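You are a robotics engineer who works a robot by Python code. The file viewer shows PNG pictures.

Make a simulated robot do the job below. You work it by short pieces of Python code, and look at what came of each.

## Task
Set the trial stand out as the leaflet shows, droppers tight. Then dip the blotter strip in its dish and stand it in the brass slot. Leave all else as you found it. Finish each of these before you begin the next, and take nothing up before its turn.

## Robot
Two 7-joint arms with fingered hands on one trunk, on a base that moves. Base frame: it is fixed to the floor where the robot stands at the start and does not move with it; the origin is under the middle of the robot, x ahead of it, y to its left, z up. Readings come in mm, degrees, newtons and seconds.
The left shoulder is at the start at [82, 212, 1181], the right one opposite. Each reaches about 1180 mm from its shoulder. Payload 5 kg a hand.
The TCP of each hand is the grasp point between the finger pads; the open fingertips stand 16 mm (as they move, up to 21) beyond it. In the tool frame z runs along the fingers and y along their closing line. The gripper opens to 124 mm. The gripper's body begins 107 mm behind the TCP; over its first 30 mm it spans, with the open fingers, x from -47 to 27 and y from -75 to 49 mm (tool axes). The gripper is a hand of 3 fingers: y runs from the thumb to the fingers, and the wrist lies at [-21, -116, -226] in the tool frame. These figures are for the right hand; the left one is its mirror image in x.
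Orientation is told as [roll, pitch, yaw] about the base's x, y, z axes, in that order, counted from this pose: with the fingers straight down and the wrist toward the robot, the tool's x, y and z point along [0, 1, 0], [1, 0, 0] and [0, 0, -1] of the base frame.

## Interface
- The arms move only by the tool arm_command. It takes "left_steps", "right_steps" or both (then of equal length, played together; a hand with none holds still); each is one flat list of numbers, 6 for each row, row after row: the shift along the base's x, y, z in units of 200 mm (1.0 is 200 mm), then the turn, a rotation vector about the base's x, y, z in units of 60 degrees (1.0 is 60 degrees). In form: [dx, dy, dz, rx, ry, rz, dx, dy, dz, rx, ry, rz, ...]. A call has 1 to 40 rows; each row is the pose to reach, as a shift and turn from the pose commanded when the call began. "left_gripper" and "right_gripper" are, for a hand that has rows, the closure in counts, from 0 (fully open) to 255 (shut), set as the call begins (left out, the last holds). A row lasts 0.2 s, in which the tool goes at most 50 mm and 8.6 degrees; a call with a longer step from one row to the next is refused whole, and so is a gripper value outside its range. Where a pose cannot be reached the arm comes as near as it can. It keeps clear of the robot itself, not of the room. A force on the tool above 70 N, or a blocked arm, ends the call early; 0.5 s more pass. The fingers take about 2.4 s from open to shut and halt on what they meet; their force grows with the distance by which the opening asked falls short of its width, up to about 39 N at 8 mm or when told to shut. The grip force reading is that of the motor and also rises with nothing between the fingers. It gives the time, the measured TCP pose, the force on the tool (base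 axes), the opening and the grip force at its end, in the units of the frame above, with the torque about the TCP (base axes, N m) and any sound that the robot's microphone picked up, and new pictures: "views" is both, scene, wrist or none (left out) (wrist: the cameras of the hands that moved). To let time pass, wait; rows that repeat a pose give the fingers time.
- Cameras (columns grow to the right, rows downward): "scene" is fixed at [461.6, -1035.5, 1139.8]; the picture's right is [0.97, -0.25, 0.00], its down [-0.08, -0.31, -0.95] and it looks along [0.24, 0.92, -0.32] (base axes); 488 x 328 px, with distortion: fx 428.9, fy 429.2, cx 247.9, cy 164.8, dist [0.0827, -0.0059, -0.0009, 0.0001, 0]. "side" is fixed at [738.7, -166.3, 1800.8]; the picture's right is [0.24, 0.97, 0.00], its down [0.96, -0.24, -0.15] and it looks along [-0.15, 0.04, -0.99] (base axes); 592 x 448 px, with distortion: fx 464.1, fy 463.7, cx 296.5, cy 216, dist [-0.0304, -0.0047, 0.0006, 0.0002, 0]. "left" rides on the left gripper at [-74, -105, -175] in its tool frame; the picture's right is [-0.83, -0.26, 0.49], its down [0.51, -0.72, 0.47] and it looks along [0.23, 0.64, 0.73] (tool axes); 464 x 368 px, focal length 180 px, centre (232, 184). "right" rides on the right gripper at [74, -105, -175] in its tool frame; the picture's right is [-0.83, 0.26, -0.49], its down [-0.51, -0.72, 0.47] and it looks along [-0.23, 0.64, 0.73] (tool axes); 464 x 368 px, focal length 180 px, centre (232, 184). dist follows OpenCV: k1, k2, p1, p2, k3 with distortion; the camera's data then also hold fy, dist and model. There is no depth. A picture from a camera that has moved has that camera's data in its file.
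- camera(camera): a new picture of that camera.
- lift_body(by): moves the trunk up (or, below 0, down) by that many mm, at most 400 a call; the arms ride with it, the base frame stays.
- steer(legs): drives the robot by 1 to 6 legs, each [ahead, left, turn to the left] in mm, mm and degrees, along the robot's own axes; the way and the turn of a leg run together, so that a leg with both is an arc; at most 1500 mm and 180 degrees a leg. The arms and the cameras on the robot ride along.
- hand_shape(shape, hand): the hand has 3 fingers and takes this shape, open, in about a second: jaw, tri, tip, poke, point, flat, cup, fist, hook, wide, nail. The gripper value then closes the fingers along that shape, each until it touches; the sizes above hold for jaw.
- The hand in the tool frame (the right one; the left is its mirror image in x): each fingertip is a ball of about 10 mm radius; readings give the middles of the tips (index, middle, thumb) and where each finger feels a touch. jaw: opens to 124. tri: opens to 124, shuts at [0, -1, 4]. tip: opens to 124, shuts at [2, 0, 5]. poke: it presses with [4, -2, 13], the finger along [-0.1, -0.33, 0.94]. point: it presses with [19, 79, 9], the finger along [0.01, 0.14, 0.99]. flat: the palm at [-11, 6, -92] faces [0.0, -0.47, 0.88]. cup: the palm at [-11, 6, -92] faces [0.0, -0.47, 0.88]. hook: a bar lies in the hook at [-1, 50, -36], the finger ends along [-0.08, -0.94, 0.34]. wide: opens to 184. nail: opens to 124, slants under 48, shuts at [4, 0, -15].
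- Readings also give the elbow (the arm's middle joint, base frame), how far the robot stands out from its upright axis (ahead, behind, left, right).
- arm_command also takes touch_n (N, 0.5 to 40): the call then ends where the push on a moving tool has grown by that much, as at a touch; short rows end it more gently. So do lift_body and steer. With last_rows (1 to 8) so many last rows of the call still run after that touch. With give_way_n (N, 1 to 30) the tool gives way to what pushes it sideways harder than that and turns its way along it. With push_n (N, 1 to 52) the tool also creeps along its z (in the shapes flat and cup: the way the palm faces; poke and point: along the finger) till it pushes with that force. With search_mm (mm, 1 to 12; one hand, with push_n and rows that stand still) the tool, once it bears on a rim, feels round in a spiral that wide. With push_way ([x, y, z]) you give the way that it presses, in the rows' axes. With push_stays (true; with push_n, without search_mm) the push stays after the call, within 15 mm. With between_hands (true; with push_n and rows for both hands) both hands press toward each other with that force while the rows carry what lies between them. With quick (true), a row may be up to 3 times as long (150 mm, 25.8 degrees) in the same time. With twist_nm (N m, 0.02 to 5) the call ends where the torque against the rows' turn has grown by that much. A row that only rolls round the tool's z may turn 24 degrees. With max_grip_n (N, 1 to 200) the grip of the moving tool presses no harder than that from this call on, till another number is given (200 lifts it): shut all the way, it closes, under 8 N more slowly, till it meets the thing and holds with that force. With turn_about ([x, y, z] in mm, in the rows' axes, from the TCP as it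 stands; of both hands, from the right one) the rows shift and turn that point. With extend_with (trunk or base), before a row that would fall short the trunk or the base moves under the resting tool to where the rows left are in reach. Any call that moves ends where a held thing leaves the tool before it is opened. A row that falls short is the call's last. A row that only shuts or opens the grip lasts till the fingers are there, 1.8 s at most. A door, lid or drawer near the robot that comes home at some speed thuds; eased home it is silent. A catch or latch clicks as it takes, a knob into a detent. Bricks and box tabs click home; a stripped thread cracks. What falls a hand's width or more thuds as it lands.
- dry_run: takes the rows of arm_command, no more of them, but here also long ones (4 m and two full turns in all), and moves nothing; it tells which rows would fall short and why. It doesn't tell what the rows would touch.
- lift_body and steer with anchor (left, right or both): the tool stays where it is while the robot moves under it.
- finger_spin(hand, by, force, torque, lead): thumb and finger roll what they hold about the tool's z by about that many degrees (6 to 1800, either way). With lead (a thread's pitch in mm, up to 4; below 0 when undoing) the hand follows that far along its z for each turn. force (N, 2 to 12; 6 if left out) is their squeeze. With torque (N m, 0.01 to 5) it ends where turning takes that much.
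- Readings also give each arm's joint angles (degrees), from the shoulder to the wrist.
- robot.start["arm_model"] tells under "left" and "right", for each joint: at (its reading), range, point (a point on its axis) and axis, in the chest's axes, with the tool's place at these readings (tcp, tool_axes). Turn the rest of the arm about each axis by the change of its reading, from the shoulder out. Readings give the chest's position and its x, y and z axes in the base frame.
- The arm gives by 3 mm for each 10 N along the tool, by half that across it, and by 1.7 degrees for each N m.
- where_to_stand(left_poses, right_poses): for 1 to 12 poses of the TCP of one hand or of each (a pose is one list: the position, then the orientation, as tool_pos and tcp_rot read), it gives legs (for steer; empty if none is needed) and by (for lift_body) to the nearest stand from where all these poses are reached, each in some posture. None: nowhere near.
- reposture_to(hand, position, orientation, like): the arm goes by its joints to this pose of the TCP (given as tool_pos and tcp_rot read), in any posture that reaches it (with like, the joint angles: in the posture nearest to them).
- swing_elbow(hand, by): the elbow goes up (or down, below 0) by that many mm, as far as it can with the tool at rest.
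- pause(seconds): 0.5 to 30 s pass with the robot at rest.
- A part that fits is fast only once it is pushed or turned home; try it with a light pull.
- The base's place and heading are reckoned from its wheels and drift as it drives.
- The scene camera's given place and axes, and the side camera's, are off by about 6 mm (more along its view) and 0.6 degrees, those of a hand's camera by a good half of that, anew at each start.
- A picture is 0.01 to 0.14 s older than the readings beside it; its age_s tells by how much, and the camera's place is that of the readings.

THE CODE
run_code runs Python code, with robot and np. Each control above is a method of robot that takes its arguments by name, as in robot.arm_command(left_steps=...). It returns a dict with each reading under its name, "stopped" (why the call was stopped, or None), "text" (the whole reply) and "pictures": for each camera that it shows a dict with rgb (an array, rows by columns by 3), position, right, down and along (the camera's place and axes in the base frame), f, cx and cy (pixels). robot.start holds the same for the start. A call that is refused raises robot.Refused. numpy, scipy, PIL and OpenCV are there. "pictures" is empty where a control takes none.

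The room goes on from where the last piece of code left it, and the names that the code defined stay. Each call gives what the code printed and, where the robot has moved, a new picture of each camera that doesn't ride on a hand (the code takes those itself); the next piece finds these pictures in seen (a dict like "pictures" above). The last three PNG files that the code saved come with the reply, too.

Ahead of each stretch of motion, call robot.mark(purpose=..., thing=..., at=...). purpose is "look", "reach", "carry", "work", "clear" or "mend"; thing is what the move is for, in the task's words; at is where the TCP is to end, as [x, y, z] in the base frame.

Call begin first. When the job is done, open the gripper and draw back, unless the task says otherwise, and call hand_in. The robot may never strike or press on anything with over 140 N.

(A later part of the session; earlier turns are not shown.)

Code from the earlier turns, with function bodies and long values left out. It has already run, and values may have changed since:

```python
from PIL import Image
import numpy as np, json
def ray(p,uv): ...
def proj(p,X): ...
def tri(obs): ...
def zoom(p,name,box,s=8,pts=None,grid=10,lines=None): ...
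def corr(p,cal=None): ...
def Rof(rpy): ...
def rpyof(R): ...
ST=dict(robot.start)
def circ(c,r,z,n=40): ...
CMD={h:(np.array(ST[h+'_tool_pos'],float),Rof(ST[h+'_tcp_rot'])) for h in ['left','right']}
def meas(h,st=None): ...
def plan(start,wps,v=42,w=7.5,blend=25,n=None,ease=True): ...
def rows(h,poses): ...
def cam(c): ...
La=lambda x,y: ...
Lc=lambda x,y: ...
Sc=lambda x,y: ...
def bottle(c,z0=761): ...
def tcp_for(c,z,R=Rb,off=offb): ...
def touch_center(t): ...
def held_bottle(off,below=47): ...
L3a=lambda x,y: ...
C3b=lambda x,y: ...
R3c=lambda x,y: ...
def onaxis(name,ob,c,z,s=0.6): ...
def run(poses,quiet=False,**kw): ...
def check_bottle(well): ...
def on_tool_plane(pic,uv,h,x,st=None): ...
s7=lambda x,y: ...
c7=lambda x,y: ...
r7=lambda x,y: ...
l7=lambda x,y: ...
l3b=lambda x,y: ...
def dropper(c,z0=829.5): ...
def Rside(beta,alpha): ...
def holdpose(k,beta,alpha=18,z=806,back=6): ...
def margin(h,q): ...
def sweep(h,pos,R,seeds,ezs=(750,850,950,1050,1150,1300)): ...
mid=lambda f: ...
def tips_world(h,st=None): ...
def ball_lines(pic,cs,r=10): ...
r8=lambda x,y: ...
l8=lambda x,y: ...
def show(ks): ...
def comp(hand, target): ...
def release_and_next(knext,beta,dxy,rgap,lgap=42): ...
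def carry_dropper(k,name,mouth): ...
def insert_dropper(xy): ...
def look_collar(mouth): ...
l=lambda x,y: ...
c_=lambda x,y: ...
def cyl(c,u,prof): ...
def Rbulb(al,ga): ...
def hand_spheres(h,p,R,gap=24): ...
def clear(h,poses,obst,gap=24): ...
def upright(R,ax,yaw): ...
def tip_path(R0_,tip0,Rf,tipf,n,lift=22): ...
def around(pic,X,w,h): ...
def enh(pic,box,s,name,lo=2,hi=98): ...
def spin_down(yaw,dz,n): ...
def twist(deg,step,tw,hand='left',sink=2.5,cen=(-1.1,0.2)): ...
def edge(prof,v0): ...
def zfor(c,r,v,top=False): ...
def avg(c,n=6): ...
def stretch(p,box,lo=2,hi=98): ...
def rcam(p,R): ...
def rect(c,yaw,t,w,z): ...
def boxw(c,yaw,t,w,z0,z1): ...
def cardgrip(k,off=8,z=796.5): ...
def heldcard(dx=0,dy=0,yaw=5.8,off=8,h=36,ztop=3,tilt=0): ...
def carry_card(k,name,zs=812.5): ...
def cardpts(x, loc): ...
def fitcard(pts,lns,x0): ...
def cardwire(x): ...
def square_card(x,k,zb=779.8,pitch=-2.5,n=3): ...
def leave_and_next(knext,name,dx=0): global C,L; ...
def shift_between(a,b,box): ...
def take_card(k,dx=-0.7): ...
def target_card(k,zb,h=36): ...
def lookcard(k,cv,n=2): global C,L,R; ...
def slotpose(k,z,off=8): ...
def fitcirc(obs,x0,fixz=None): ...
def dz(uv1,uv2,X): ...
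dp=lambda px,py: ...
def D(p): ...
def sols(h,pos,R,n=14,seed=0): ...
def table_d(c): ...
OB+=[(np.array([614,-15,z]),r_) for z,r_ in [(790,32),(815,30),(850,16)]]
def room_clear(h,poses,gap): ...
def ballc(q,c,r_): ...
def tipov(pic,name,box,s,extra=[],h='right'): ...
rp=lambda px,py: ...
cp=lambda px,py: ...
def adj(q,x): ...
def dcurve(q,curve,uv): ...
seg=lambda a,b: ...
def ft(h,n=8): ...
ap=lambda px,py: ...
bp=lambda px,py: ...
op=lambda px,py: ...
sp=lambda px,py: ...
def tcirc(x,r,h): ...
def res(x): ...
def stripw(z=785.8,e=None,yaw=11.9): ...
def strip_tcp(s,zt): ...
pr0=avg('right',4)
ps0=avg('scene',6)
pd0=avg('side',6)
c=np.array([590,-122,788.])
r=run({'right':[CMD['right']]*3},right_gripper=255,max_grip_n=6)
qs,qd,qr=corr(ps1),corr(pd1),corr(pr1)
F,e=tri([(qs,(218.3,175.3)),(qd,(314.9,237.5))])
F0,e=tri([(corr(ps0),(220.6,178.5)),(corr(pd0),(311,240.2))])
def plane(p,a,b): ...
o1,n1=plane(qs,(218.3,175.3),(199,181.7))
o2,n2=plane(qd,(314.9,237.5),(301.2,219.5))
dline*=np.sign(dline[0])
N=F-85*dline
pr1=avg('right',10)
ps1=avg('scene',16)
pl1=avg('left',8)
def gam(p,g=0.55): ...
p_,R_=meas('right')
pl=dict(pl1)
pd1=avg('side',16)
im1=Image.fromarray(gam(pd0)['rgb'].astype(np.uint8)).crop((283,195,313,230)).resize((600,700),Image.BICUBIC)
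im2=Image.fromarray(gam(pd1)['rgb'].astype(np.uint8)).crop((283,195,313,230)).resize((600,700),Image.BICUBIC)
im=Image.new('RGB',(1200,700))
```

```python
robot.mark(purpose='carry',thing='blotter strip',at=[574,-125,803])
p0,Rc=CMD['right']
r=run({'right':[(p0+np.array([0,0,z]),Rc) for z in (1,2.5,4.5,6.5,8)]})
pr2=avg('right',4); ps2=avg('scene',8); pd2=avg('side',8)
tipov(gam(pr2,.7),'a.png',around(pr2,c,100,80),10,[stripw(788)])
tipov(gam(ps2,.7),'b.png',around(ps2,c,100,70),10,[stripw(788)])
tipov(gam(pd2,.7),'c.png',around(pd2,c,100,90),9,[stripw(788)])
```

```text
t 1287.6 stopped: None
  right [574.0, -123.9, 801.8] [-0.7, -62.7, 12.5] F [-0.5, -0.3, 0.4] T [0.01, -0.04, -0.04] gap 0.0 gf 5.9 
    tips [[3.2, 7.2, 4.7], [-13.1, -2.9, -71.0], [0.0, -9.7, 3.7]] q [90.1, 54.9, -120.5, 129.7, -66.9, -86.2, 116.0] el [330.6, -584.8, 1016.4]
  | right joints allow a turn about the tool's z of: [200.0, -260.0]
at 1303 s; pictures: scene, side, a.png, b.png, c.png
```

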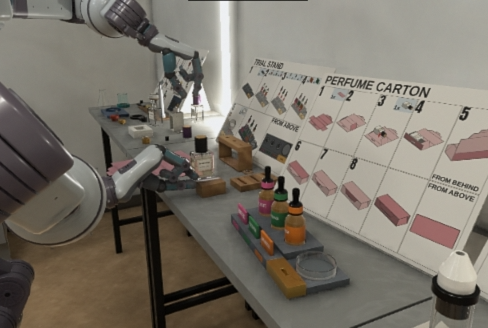

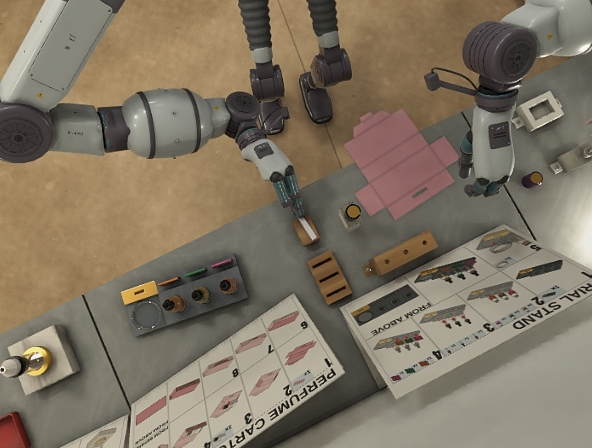

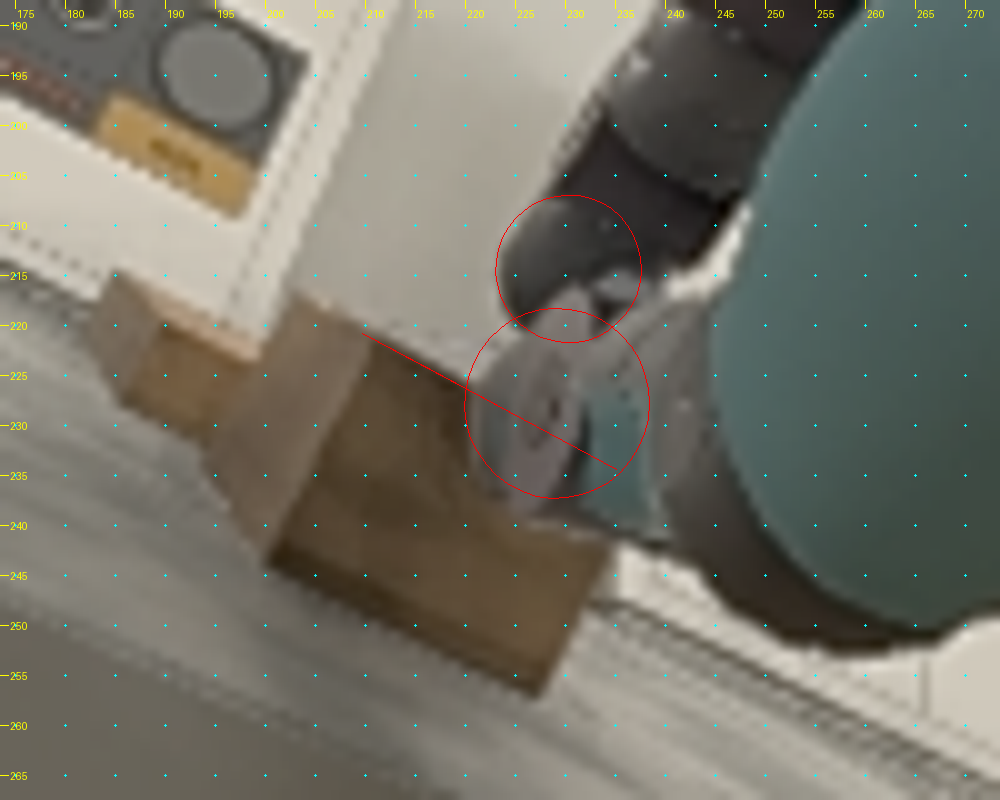

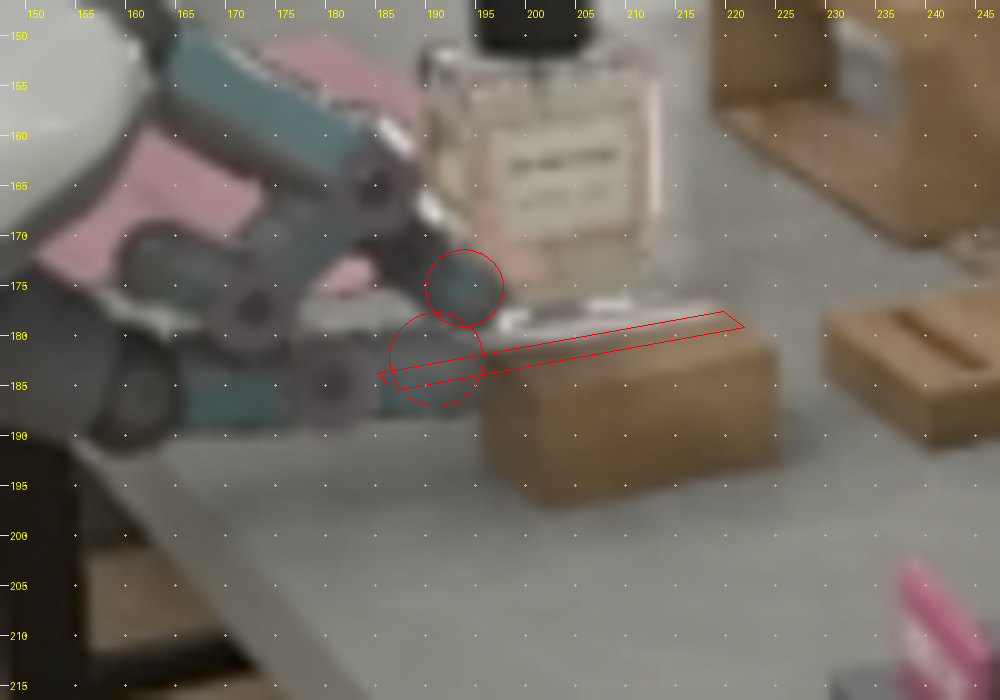

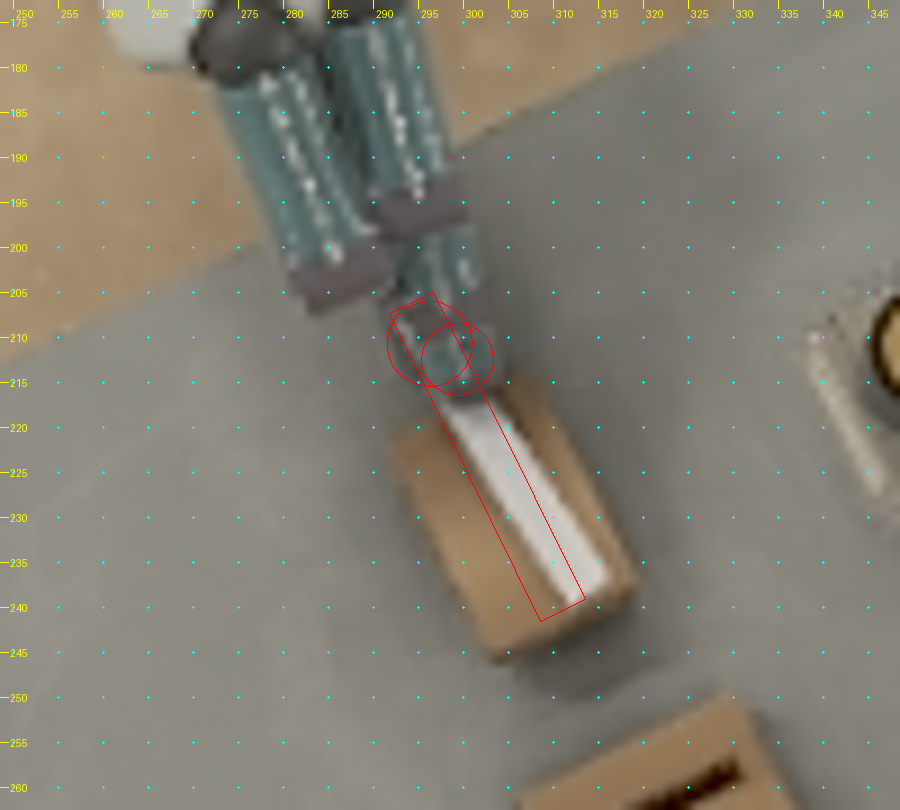

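```python
robot.mark(purpose='carry',thing='blotter strip',at=[574,-125,850])
p0,Rc=CMD['right']
r=run({'right':[(p0+np.array([0,0,z]),Rc) for z in (3,8,15,23,31,39,45,48)]})
pr3=avg('right',4); ps3=avg('scene',8); pd3=avg('side',8)
c=np.array([595,-122,825.])
tipov(gam(pr3,.7),'a.png',around(pr3,c,100,80),10,[stripw(788)])
tipov(gam(ps3,.7),'b.png',around(ps3,c,100,70),10,[stripw(788)])
tipov(gam(pd3,.7),'c.png',around(pd3,c,100,90),9,[stripw(788)])
```

```text
t 1305.8 stopped: None
  right [573.9, -125.1, 850.7] [-0.8, -62.7, 12.6] F [-0.7, 0.3, -0.2] T [0.01, 0.0, -0.02] gap 0.0 gf 5.9 
    tips [[3.2, 7.2, 4.7], [-13.1, -2.9, -71.0], [0.0, -9.7, 3.7]] q [93.6, 57.5, -119.8, 135.2, -63.8, -85.0, 112.9] el [323.7, -596.7, 1043.0]
  | right joints allow a turn about the tool's z of: [180.0, -270.0]
at 1321 s; pictures: scene, side, a.png, b.png, c.png
```

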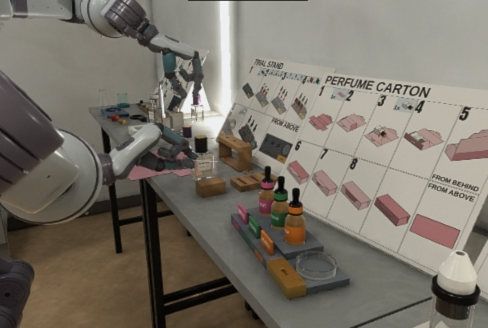

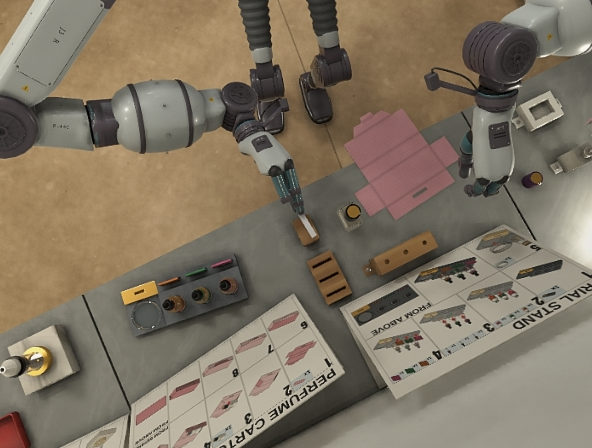

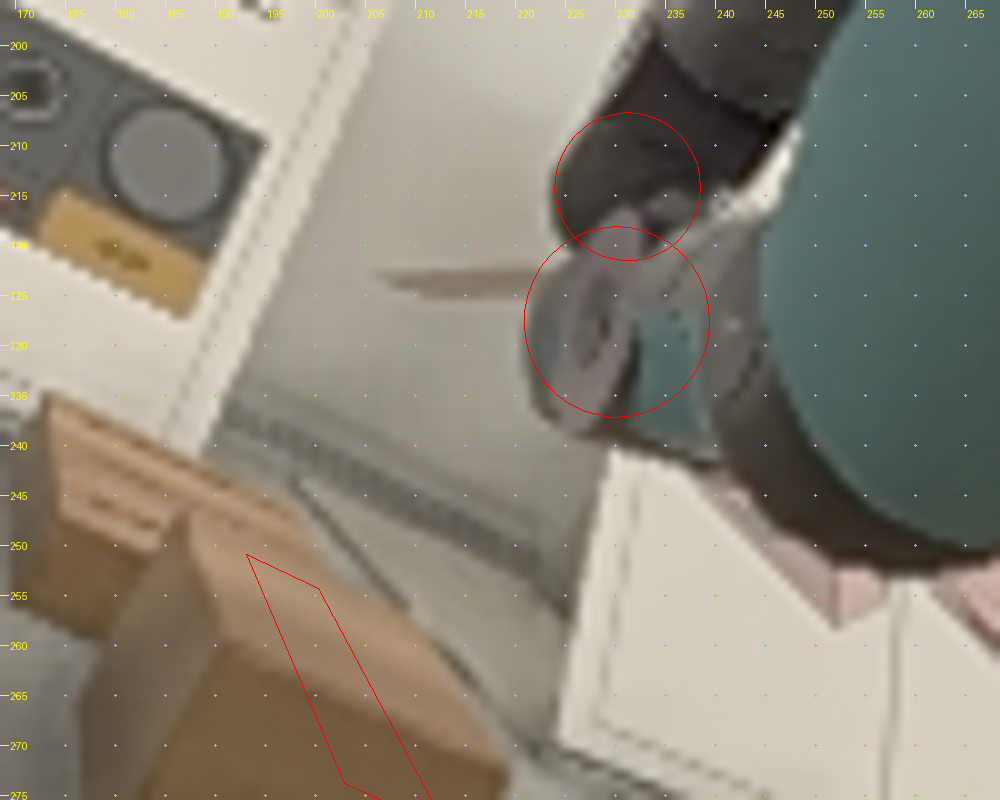

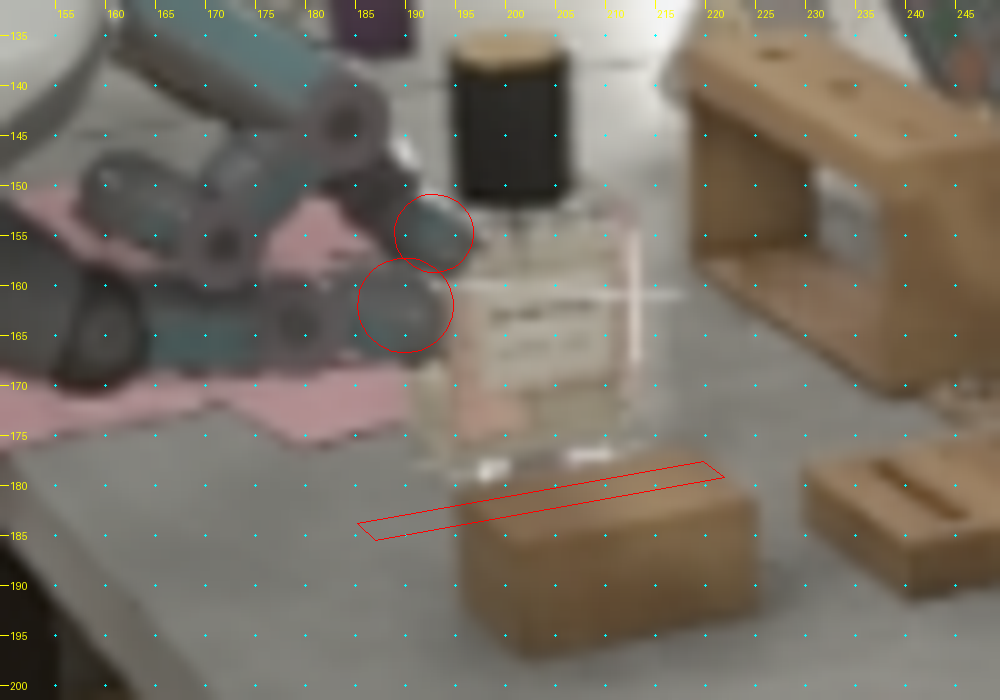

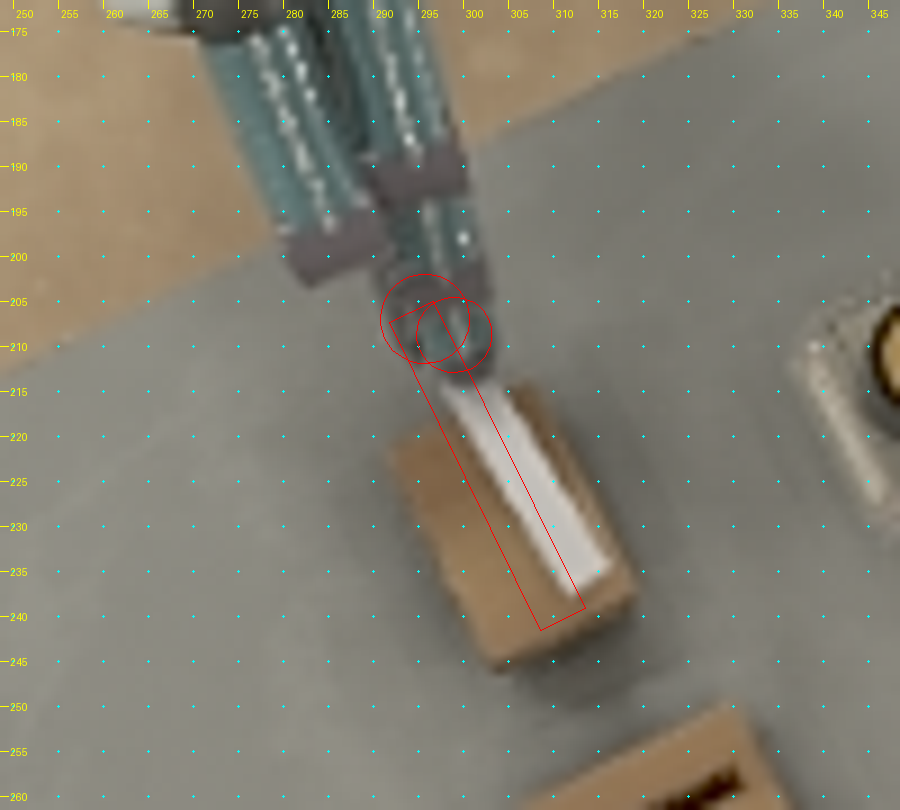

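```python
ps3=avg('scene',16); pr3=avg('right',8)
qs,qd,qr=corr(ps3),corr(pd3),corr(pr3)
F,e=tri([(qs,(217.3,161.0)),(qd,(314.1,235.9))]); print('far',F.round(1),e, proj(qr,F)+[2.5,1.5])
o1,n1=plane(qs,(217.3,161),(197,160)); o2,n2=plane(qd,(314.1,235.9),(301.3,215))
dl=np.cross(n1,n2); dl/=np.linalg.norm(dl); dl*=np.sign(dl[0]); print(dl, np.degrees(np.arctan2(dl[1],dl[0])), np.degrees(np.arcsin(dl[2])))
p_,R_=meas('right'); pt=p_+[0,0,-3]
print('far tool',(R_.T@(F-pt)).round(1),'dir tool',(R_.T@dl).round(3),'near tool',(R_.T@(F-85*dl-pt)).round(1))
zoom(stretch(ps3,(185,150,225,172),1,99.5),'a.png',(185,150,225,172),25,grid=5)
zoom(stretch(pd3,(290,205,325,245),1,99.5),'b.png',(290,205,325,245),22,grid=5)
zoom(stretch(pr3,(200,205,245,240),1,99.5),'c.png',(200,205,245,240),22,grid=5)
```

```text
far [ 639.5 -102.1  829.2] [1.1, 1.1] [[209.34146639 226.33054305]]
[ 0.92481431  0.30576419 -0.22633326] 18.295035322927173 -13.081291283218226
far tool [ 9.1 15.2 69.8] dir tool [0.11  0.243 0.964] near tool [ -0.2  -5.5 -12.2]
at 1342 s; pictures: a.png, b.png, c.png
```

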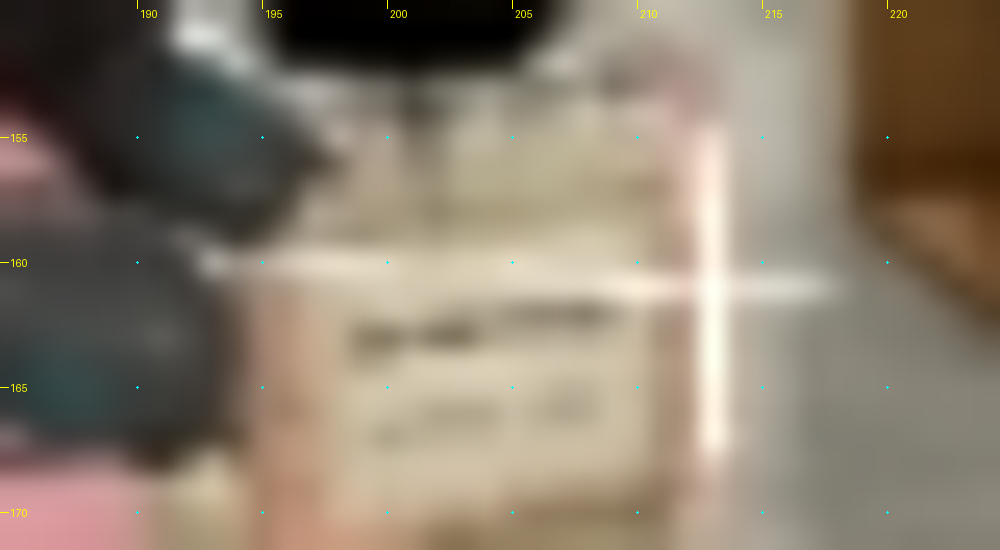

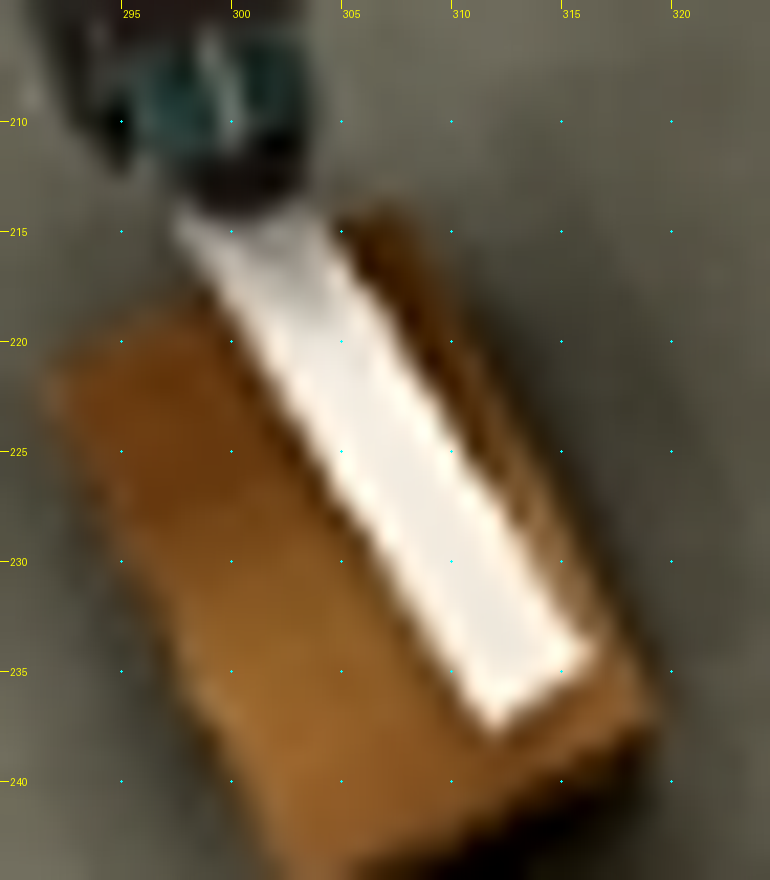

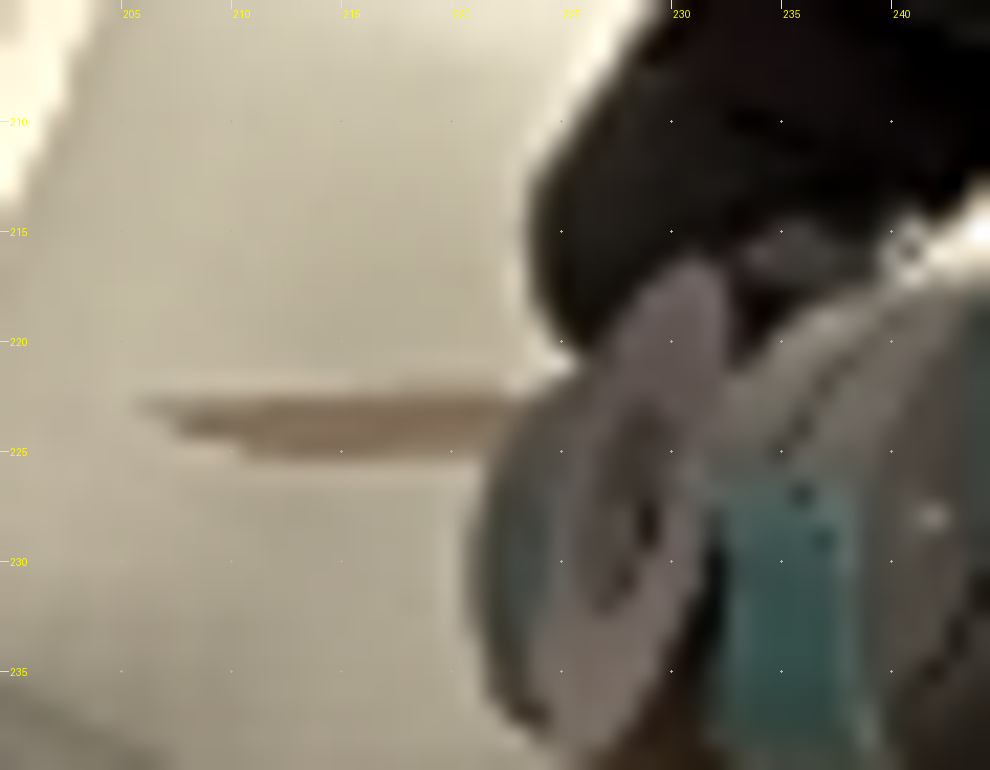

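```python
nw=n1*np.sign(n1[2]); print('normal tool (edge-on in scene)',(R_.T@nw).round(3))
zs=R_.T@dl; ys=R_.T@nw; ys=ys+np.array([0.19,0.95,-0.26]); ys-=zs*(ys@zs); ys/=np.linalg.norm(ys); xs=np.cross(ys,zs)
Sf=np.c_[xs,ys,zs]; Ft=R_.T@(F-pt); print(Sf.round(3),Ft)
def Rstrip(yaw,Sf,tilt=0): return Rof([0,tilt,yaw])@Sf.T
Rv=Rstrip(5,Sf); print('rpy',rpyof(Rv).round(1))
DISH=np.array([715.8,-495.9,770.]); SLOT=np.array([662.5,-501.6,777.5])
Ph=DISH+[0,0,40]-Rv@Ft; print(Ph)
wps=[((566,-190,885),Rof([-2,-42,13])),((590,-380,915),Rof([-4,-2,14])),((655,-500,905),Rv),(Ph,Rv)]
ps=plan(CMD['right'],wps,v=36,w=6,blend=40)
print(len(ps)); print([tuple((p+R@Ft).round().astype(int).tolist()) for p,R in ps])
print(room_clear('right',ps,0))
print(robot.dry_run(right_steps=rows('right',ps+[(DISH-Rv@Ft,Rv),(DISH+[0,0,30]-Rv@Ft,Rv),(SLOT+[0,0,20]-Rv@Ft,Rv),(SLOT+[0,0,-15]-Rv@Ft,Rv)]))['text'])
print([(o.round().tolist(),r_) for o,r_ in OB][:60])
```

```text
normal tool (edge-on in scene) [ 0.249  0.932 -0.264]
[[ 0.969  0.219  0.11 ]
 [-0.24   0.94   0.243]
 [-0.05  -0.262  0.964]] [ 9.14861378 15.230077   69.7594074 ]
rpy [-6.5 14.1 -9.3]
[ 717.93093428 -497.43520281  881.93837343]
19
[(638, -111, 834), (634, -127, 836), (629, -146, 839), (624, -167, 841), (621, -191, 842), (619, -219, 841), (618, -248, 841), (615, -277, 841), (613, -306, 841), (610, -335, 843), (610, -364, 844), (614, -392, 843), (623, -418, 840), (633, -444, 838), (643, -470, 835), (658, -488, 831), (682, -497, 822), (704, -496, 814), (716, -496, 810)]
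[(89, 74), (106, 82), (125, 92), (136, 101), (124, 108), (112, 113), (103, 118), (95, 123), (92, 128), (96, 134), (89, 137), (84, 138), (71, 135), (61, 133), (62, 130), (65, 125), (62, 117), (56, 109), (54, 104)]
right hand would fall short: row 4, 5, 6, 7, 8, 9, 10, 11, 12, 13 (row 4: joint 4 at its end (1 is at the shoulder); short by 19.0 mm and 5.0 degrees; another posture of the arm reaches the last pose; with extend_with the robot looks for a place from which the rows are in reach)
right fingertips at the last pose, as now bent (base frame): [[671.0, -501.0, 827.0], [679.0, -510.0, 904.0], [654.0, -501.0, 832.0]]
[([708.0, -424.0, 790.0], 17), ([708.0, -424.0, 805.0], 17), ([708.0, -424.0, 818.0], 17), ([708.0, -424.0, 842.0], 13), ([708.0, -424.0, 858.0], 7), ([708.0, -424.0, 872.0], 7), ([702.0, -364.0, 790.0], 17), ([702.0, -364.0, 805.0], 17), ([702.0, -364.0, 818.0], 17), ([702.0, -364.0, 842.0], 13), ([702.0, -364.0, 858.0], 7), ([702.0, -364.0, 872.0], 7), ([697.0, -304.0, 790.0], 17), ([697.0, -304.0, 805.0], 17), ([697.0, -304.0, 818.0], 17), ([697.0, -304.0, 842.0], 13), ([697.0, -304.0, 858.0], 7), ([697.0, -304.0, 872.0], 7), ([658.0, -447.0, 798.0], 5), ([657.0, -436.0, 798.0], 5), ([655.0, -424.0, 798.0], 5), ([654.0, -413.0, 798.0], 5), ([652.0, -388.0, 798.0], 5), ([651.0, -377.0, 798.0], 5), ([650.0, -365.0, 798.0], 5), ([649.0, -354.0, 798.0], 5), ([647.0, -327.0, 798.0], 5), ([646.0, -316.0, 798.0], 5), ([645.0, -304.0, 798.0], 5), ([644.0, -293.0, 798.0], 5), ([614, -15, 790], 32), ([614, -15, 815], 30), ([614, -15, 850], 16)]
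at 1347 s; pictures: scene, side
```

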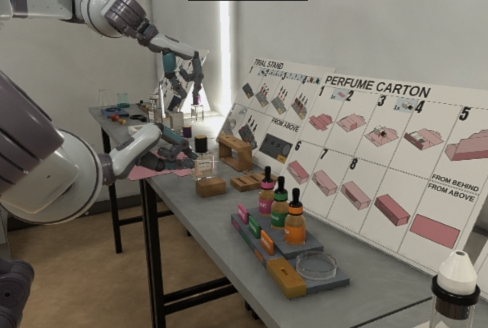

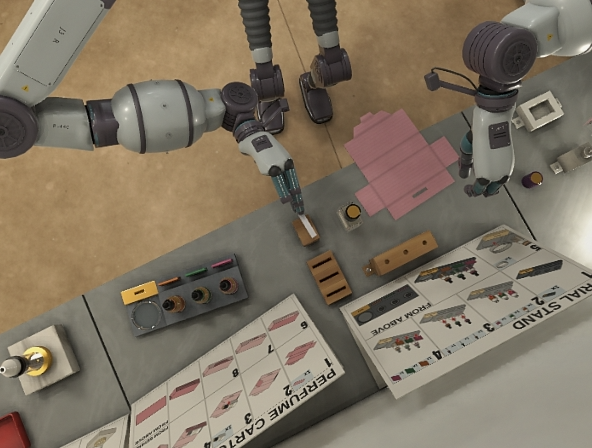

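```python
tail=[(DISH-Rv@Ft,Rv),(DISH+[0,0,30]-Rv@Ft,Rv),(SLOT+[0,0,20]-Rv@Ft,Rv),(SLOT+[0,0,-15]-Rv@Ft,Rv)]
cands={
 'A':[((580,-200,865),Rof([-2,-48,8])),((590,-380,895),Rof([-4,-12,-2])),((655,-500,900),Rv),(Ph,Rv)],
 'B':[((590,-200,870),Rof([-2,-42,6])),((600,-380,900),Rof([-4,-5,-4])),((655,-500,900),Rv),(Ph,Rv)],
 'C':[((570,-250,865),Rof([-2,-48,6])),((590,-420,890),Rof([-4,-15,-4])),((660,-510,897),Rof([-6,8,-8])),(Ph,Rv)],
}
PS={}
for k,w_ in cands.items():
    ps=plan(CMD['right'],w_,v=36,w=6,blend=40); PS[k]=ps
    print(k,len(ps),[tuple((p+R@Ft).round().astype(int).tolist()) for p,R in ps]); print(room_clear('right',ps,0))
    print(robot.dry_run(right_steps=rows('right',ps+tail))['text'])
```

```text
A 18 [(640, -116, 832), (641, -141, 831), (641, -170, 830), (640, -199, 829), (638, -227, 828), (635, -256, 827), (632, -285, 827), (629, -313, 827), (625, -342, 828), (623, -369, 828), (626, -396, 828), (632, -421, 827), (639, -446, 827), (646, -471, 827), (660, -489, 825), (682, -497, 820), (705, -496, 813), (716, -496, 810)]
[(92, 72), (113, 76), (121, 81), (104, 86), (91, 91), (82, 96), (80, 102), (84, 107), (88, 112), (83, 116), (80, 120), (66, 122), (57, 122), (59, 122), (62, 120), (61, 114), (56, 108), (54, 104)]
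right hand would fall short: row 5, 6, 7, 8 (row 5: joint 4 at its end (1 is at the shoulder); short by 9.0 mm and 2.0 degrees; another posture of the arm reaches the last pose; with extend_with the robot looks for a place from which the rows are in reach)
right fingertips at the last pose, as now bent (base frame): [[671.0, -501.0, 827.0], [679.0, -510.0, 904.0], [654.0, -501.0, 832.0]]
B 18 [(641, -113, 832), (644, -131, 831), (645, -153, 829), (646, -176, 828), (646, -201, 828), (643, -228, 827), (640, -257, 827), (636, -285, 827), (632, -313, 828), (628, -341, 829), (626, -370, 830), (628, -400, 830), (636, -431, 829), (644, -463, 828), (658, -486, 826), (682, -497, 820), (704, -496, 813), (716, -496, 810)]
[(88, 71), (104, 76), (123, 81), (117, 87), (102, 92), (90, 97), (81, 102), (76, 107), (75, 112), (79, 118), (74, 122), (72, 124), (57, 124), (56, 123), (61, 120), (61, 114), (56, 108), (54, 104)]
right hand would fall short: row 5, 6, 7, 8 (row 5: joint 4 at its end (1 is at the shoulder); short by 6.0 mm and 2.0 degrees; another posture of the arm reaches the last pose; with extend_with the robot looks for a place from which the rows are in reach)
right fingertips at the last pose, as now bent (base frame): [[671.0, -501.0, 827.0], [679.0, -510.0, 904.0], [654.0, -501.0, 832.0]]
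C 17 [(639, -121, 832), (637, -152, 831), (635, -190, 830), (633, -226, 829), (631, -259, 828), (631, -290, 827), (630, -320, 826), (628, -350, 825), (626, -381, 825), (627, -409, 825), (632, -435, 825), (642, -458, 824), (652, -480, 824), (666, -497, 823), (687, -502, 819), (706, -499, 813), (716, -496, 810)]
[(96, 71), (125, 75), (110, 79), (93, 83), (82, 88), (80, 92), (82, 97), (84, 102), (87, 107), (87, 111), (76, 115), (67, 118), (67, 119), (69, 118), (66, 113), (58, 108), (54, 104)]
every row is in reach
right fingertips at the last pose, as now bent (base frame): [[671.0, -501.0, 827.0], [679.0, -510.0, 904.0], [654.0, -501.0, 832.0]]
at 1353 s; pictures: scene, side
```

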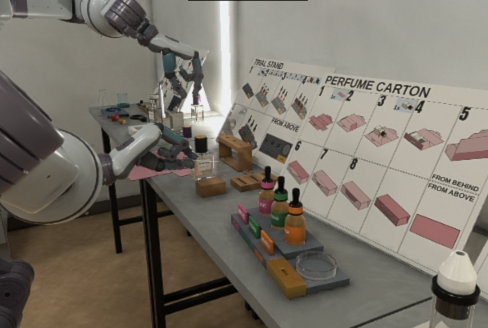

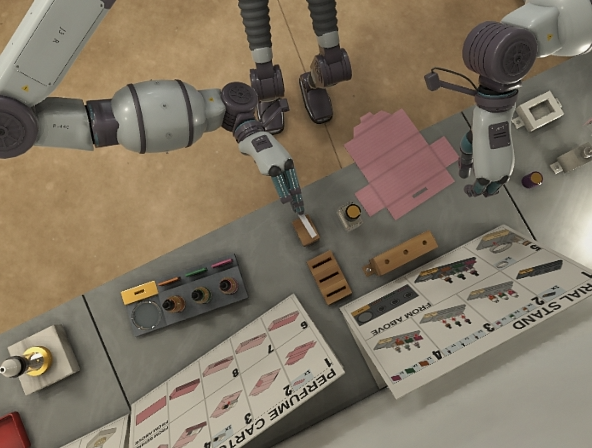

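```python
robot.mark(purpose='carry',thing='blotter strip',at=[float(x) for x in Ph.round()])
ps=plan(CMD['right'],cands['C'],v=28,w=4.7,blend=40)
d_=robot.dry_run(right_steps=rows('right',ps)); print(len(ps),d_['text'])
if 'every row is in reach' in d_['text']:
    r=run({'right':ps})
    pr4=avg('right',6); ps4=avg('scene',10); pd4=avg('side',8)
    def stripc(h='right',dz=0):
        p,R=meas(h); p=p+[0,0,dz]; f=p+R@Ft; x=R@Sf[:,0]; z=R@Sf[:,2]
        return np.array([f+6*x,f-6*x,f-6*x-85*z,f+6*x-85*z,f+6*x])
    c=np.array([705,-497,825.])
    ex=[stripc(),circ(np.array([715.8,-495.9,784]),30),rect(SLOT,5,4,20,777.5)]
    tipov(gam(pr4,.8),'a.png',around(pr4,c,130,110),8,ex)
    tipov(gam(ps4,.8),'b.png',around(ps4,c,110,130),8,ex)
    tipov(gam(pd4,.8),'c.png',around(pd4,c,100,90),9,ex)
```

```text
22 every row is in reach
right fingertips at the last pose, as now bent (base frame): [[724.0, -496.0, 874.0], [732.0, -504.0, 952.0], [707.0, -496.0, 880.0]]
t 1359.5 stopped: None
  right [716.8, -495.9, 881.4] [-6.5, 14.6, -8.9] F [-0.4, -0.9, -0.2] T [-0.01, -0.01, -0.02] gap 0.0 gf 6.3 
    tips [[2.3, 7.1, 5.2], [-13.1, -2.9, -71.0], [0.0, -9.7, 3.7]] q [125.3, 72.2, -102.2, 100.4, 70.8, -67.8, 39.1] el [261.7, -655.6, 1192.6]
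  | right joints allow a turn about the tool's z of: [150.0, -180.0]
Traceback (most recent call last):
  File "code166", line 11, in <module>
    ex=[stripc(),circ(np.array([715.8,-495.9,784]),30),rect(SLOT,5,4,20,777.5)]
                 ~~~~^^^^^^^^^^^^^^^^^^^^^^^^^^^^^^^^^
TypeError: circ() missing 1 required positional argument: 'z'
at 1378 s; pictures: scene, side
```

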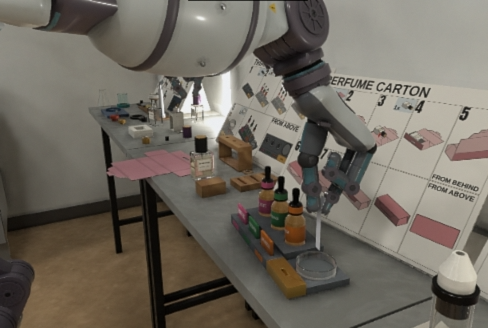

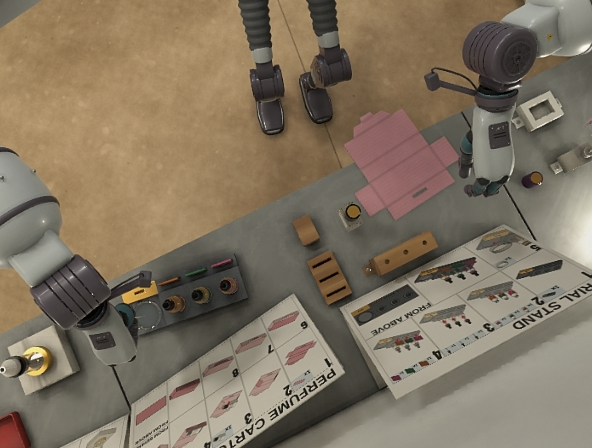

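```python
ex=[stripc(),circ(np.array([715.8,-495.9]),30,784),rect(SLOT,5,4,20,777.5)]
tipov(gam(pr4,.8),'a.png',around(pr4,c,130,110),8,ex)
tipov(gam(ps4,.8),'b.png',around(ps4,c,110,130),8,ex)
tipov(gam(pd4,.8),'c.png',around(pd4,c,100,90),9,ex)
```

```text
at 1378 s; pictures: a.png, b.png, c.png
```

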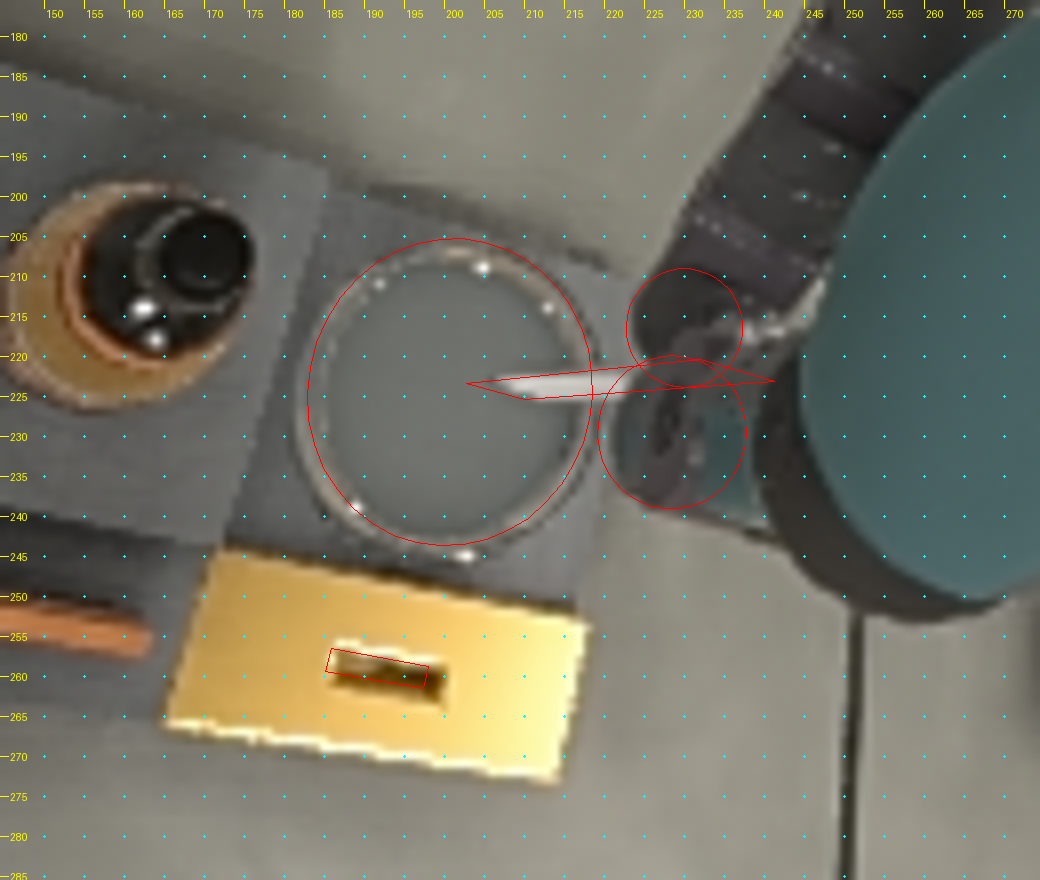

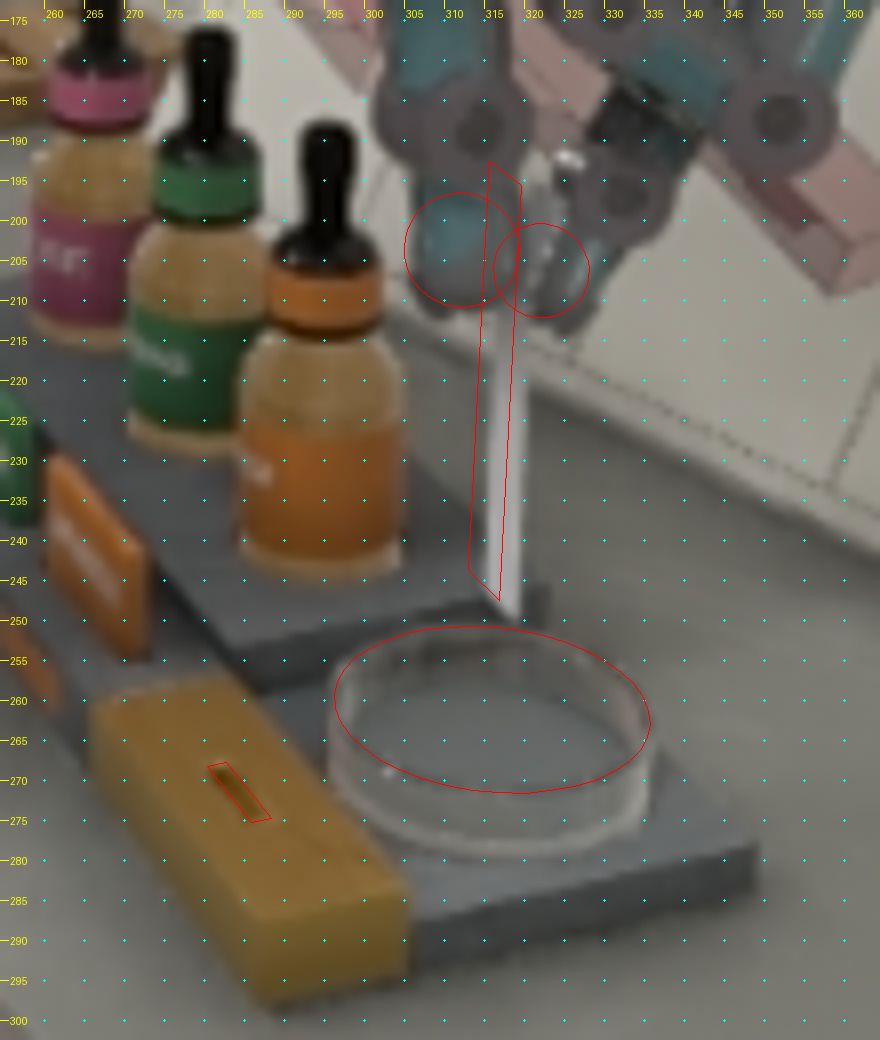

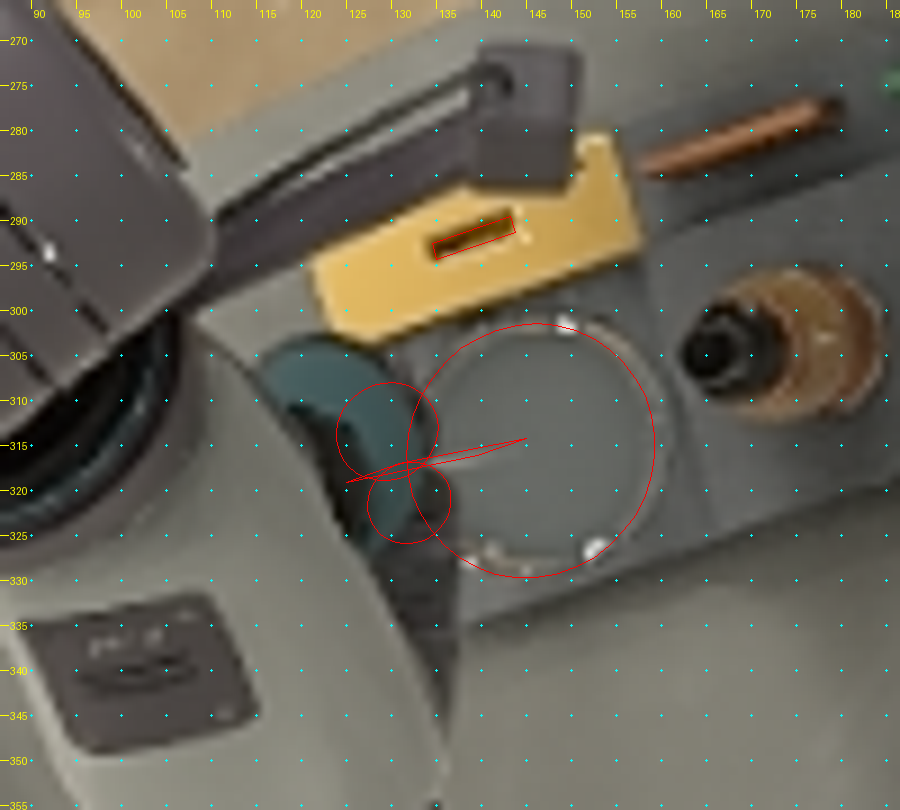

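```python
qs,qd,qr=corr(ps4),corr(pd4),corr(pr4)
zoom(stretch(ps4,(300,205,340,285),1,99.5),'a.png',(300,205,340,285),14,grid=5)
zoom(stretch(pd4,(128,305,156,326),1,97),'b.png',(128,305,156,326),30,grid=2)
zoom(stretch(pr4,(198,212,230,236),1,99.5),'c.png',(198,212,230,236),30,grid=2)
for uv in[(141,315.7),(140,316)]:
    T,e=tri([(qs,(317.2,247.9)),(qd,uv)]); print(T.round(1),e,proj(qr,T))
T,e=tri([(qs,(317.2,247.9)),(qr,(208.3-1,224-.7))]); print(T.round(1),e,proj(qd,T))
print(meas('right')[0]+meas('right')[1]@Ft, CMD['right'][0])
```

```text
[ 715.2 -498.   807.5] [0.9, 0.9] [[208.42450338 224.54098934]]
[ 714.9 -499.7  808.5] [0.4, 0.4] [[209.60074565 225.08749817]]
[ 716.7 -496.2  806.3] [0.2, 0.2] [[142.06843438 316.58404797]]
[ 714.02664225 -494.25835101  809.48587917] [ 717.93093428 -497.43520281  881.93837343]
at 1378 s; pictures: a.png, b.png, c.png
```

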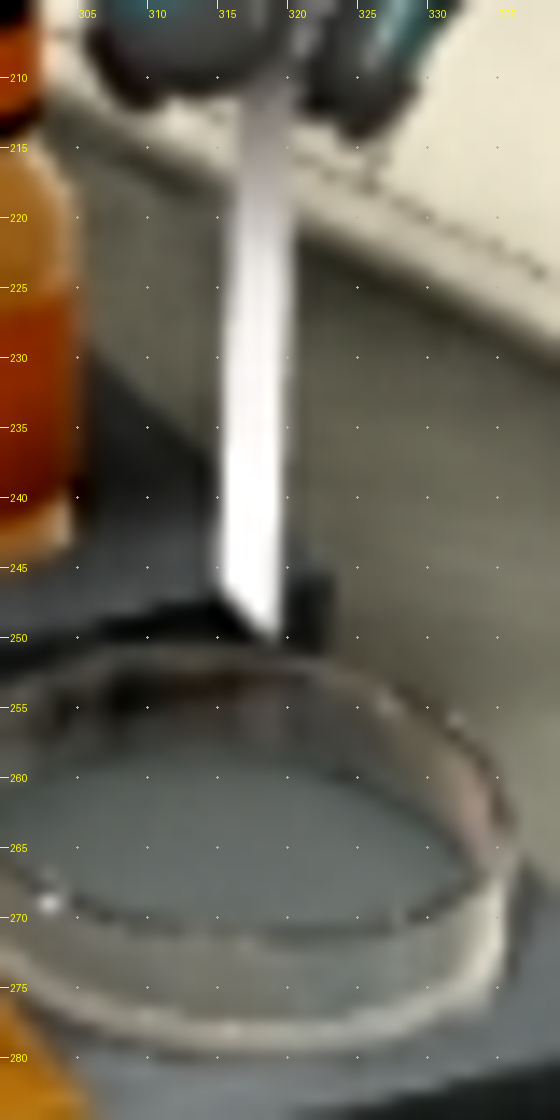

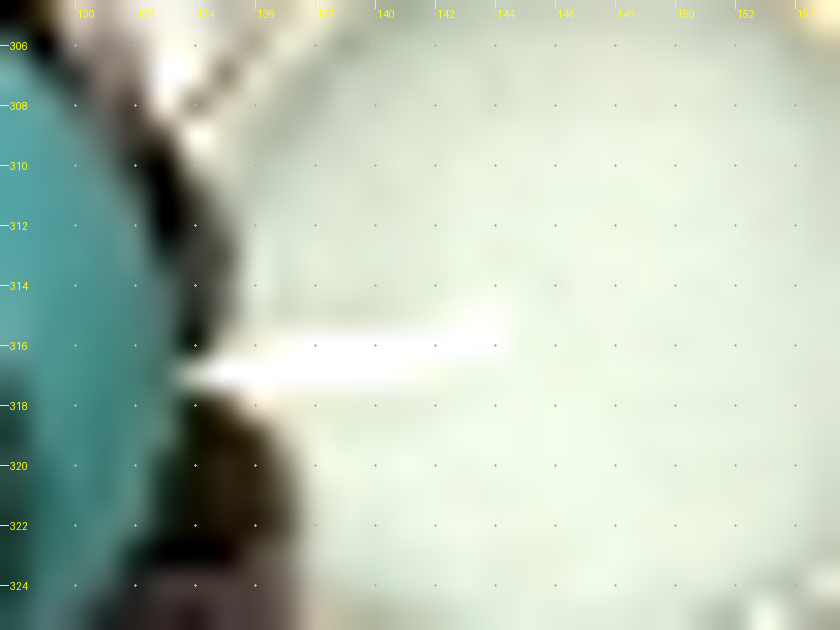

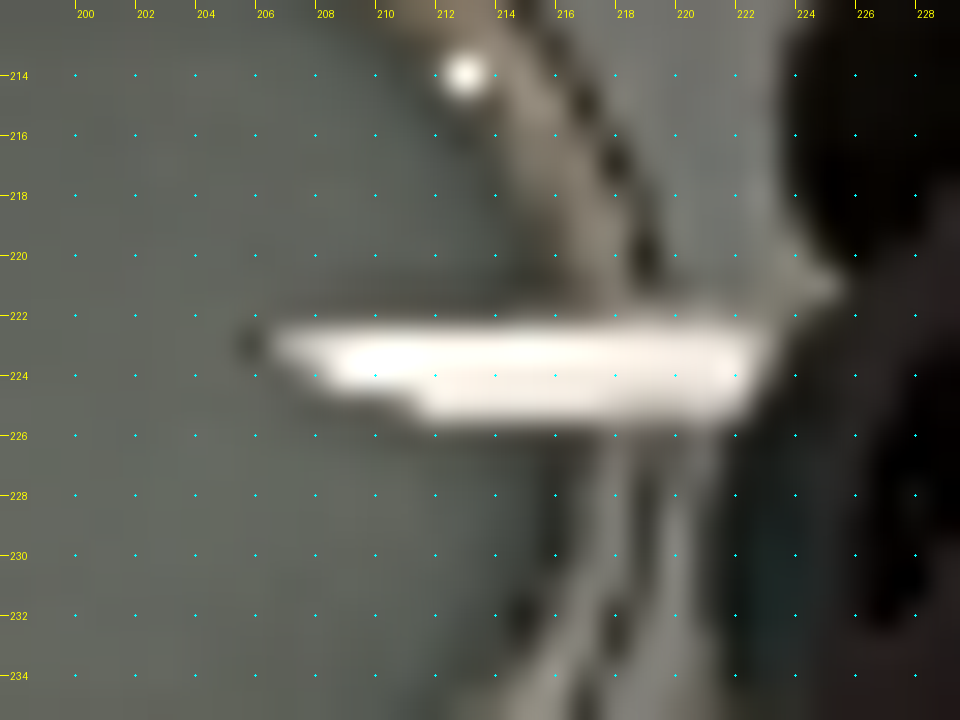

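```python
p0,Rc=CMD['right']
robot.mark(purpose='work',thing='blotter strip',at=[float(x) for x in (p0+[0,0,-37]).round()])
r=run({'right':[(p0+np.array([0,0,-z]),Rc) for z in (3,8,13,18,23,27,30,32,33.5,35,36,37)]},touch_n=1.5)
ps5=avg('scene',4); pr5=avg('right',2)
print(CMD['right'][0])
ex=[stripc(),circ(np.array([715.8,-495.9]),30,784)]
zoom(stretch(ps5,(290,220,345,290),1,99.5),'a.png',(290,220,345,290),15,grid=5,lines=[proj(corr(ps5),circ(np.array([715.8,-495.9]),28,770))])
zoom(stretch(pr5,(180,195,250,255),1,99.5),'c.png',(180,195,250,255),14,grid=5)
```

```text
t 1381.3 stopped: None
  right [717.0, -497.5, 844.9] [-6.6, 14.5, -8.9] F [0.1, -0.4, 0.4] T [0.01, 0.02, 0.0] gap 0.0 gf 6.0 
    tips [[2.3, 7.1, 5.2], [-13.1, -2.9, -71.0], [0.0, -9.7, 3.7]] q [122.0, 71.7, -102.5, 99.7, 68.8, -64.6, 40.3] el [267.0, -654.2, 1180.5]
  | right joints allow a turn about the tool's z of: [150.0, -180.0]
[ 717.93093428 -497.43520281  844.93837343]
at 1386 s; pictures: scene, side, a.png, c.png
```

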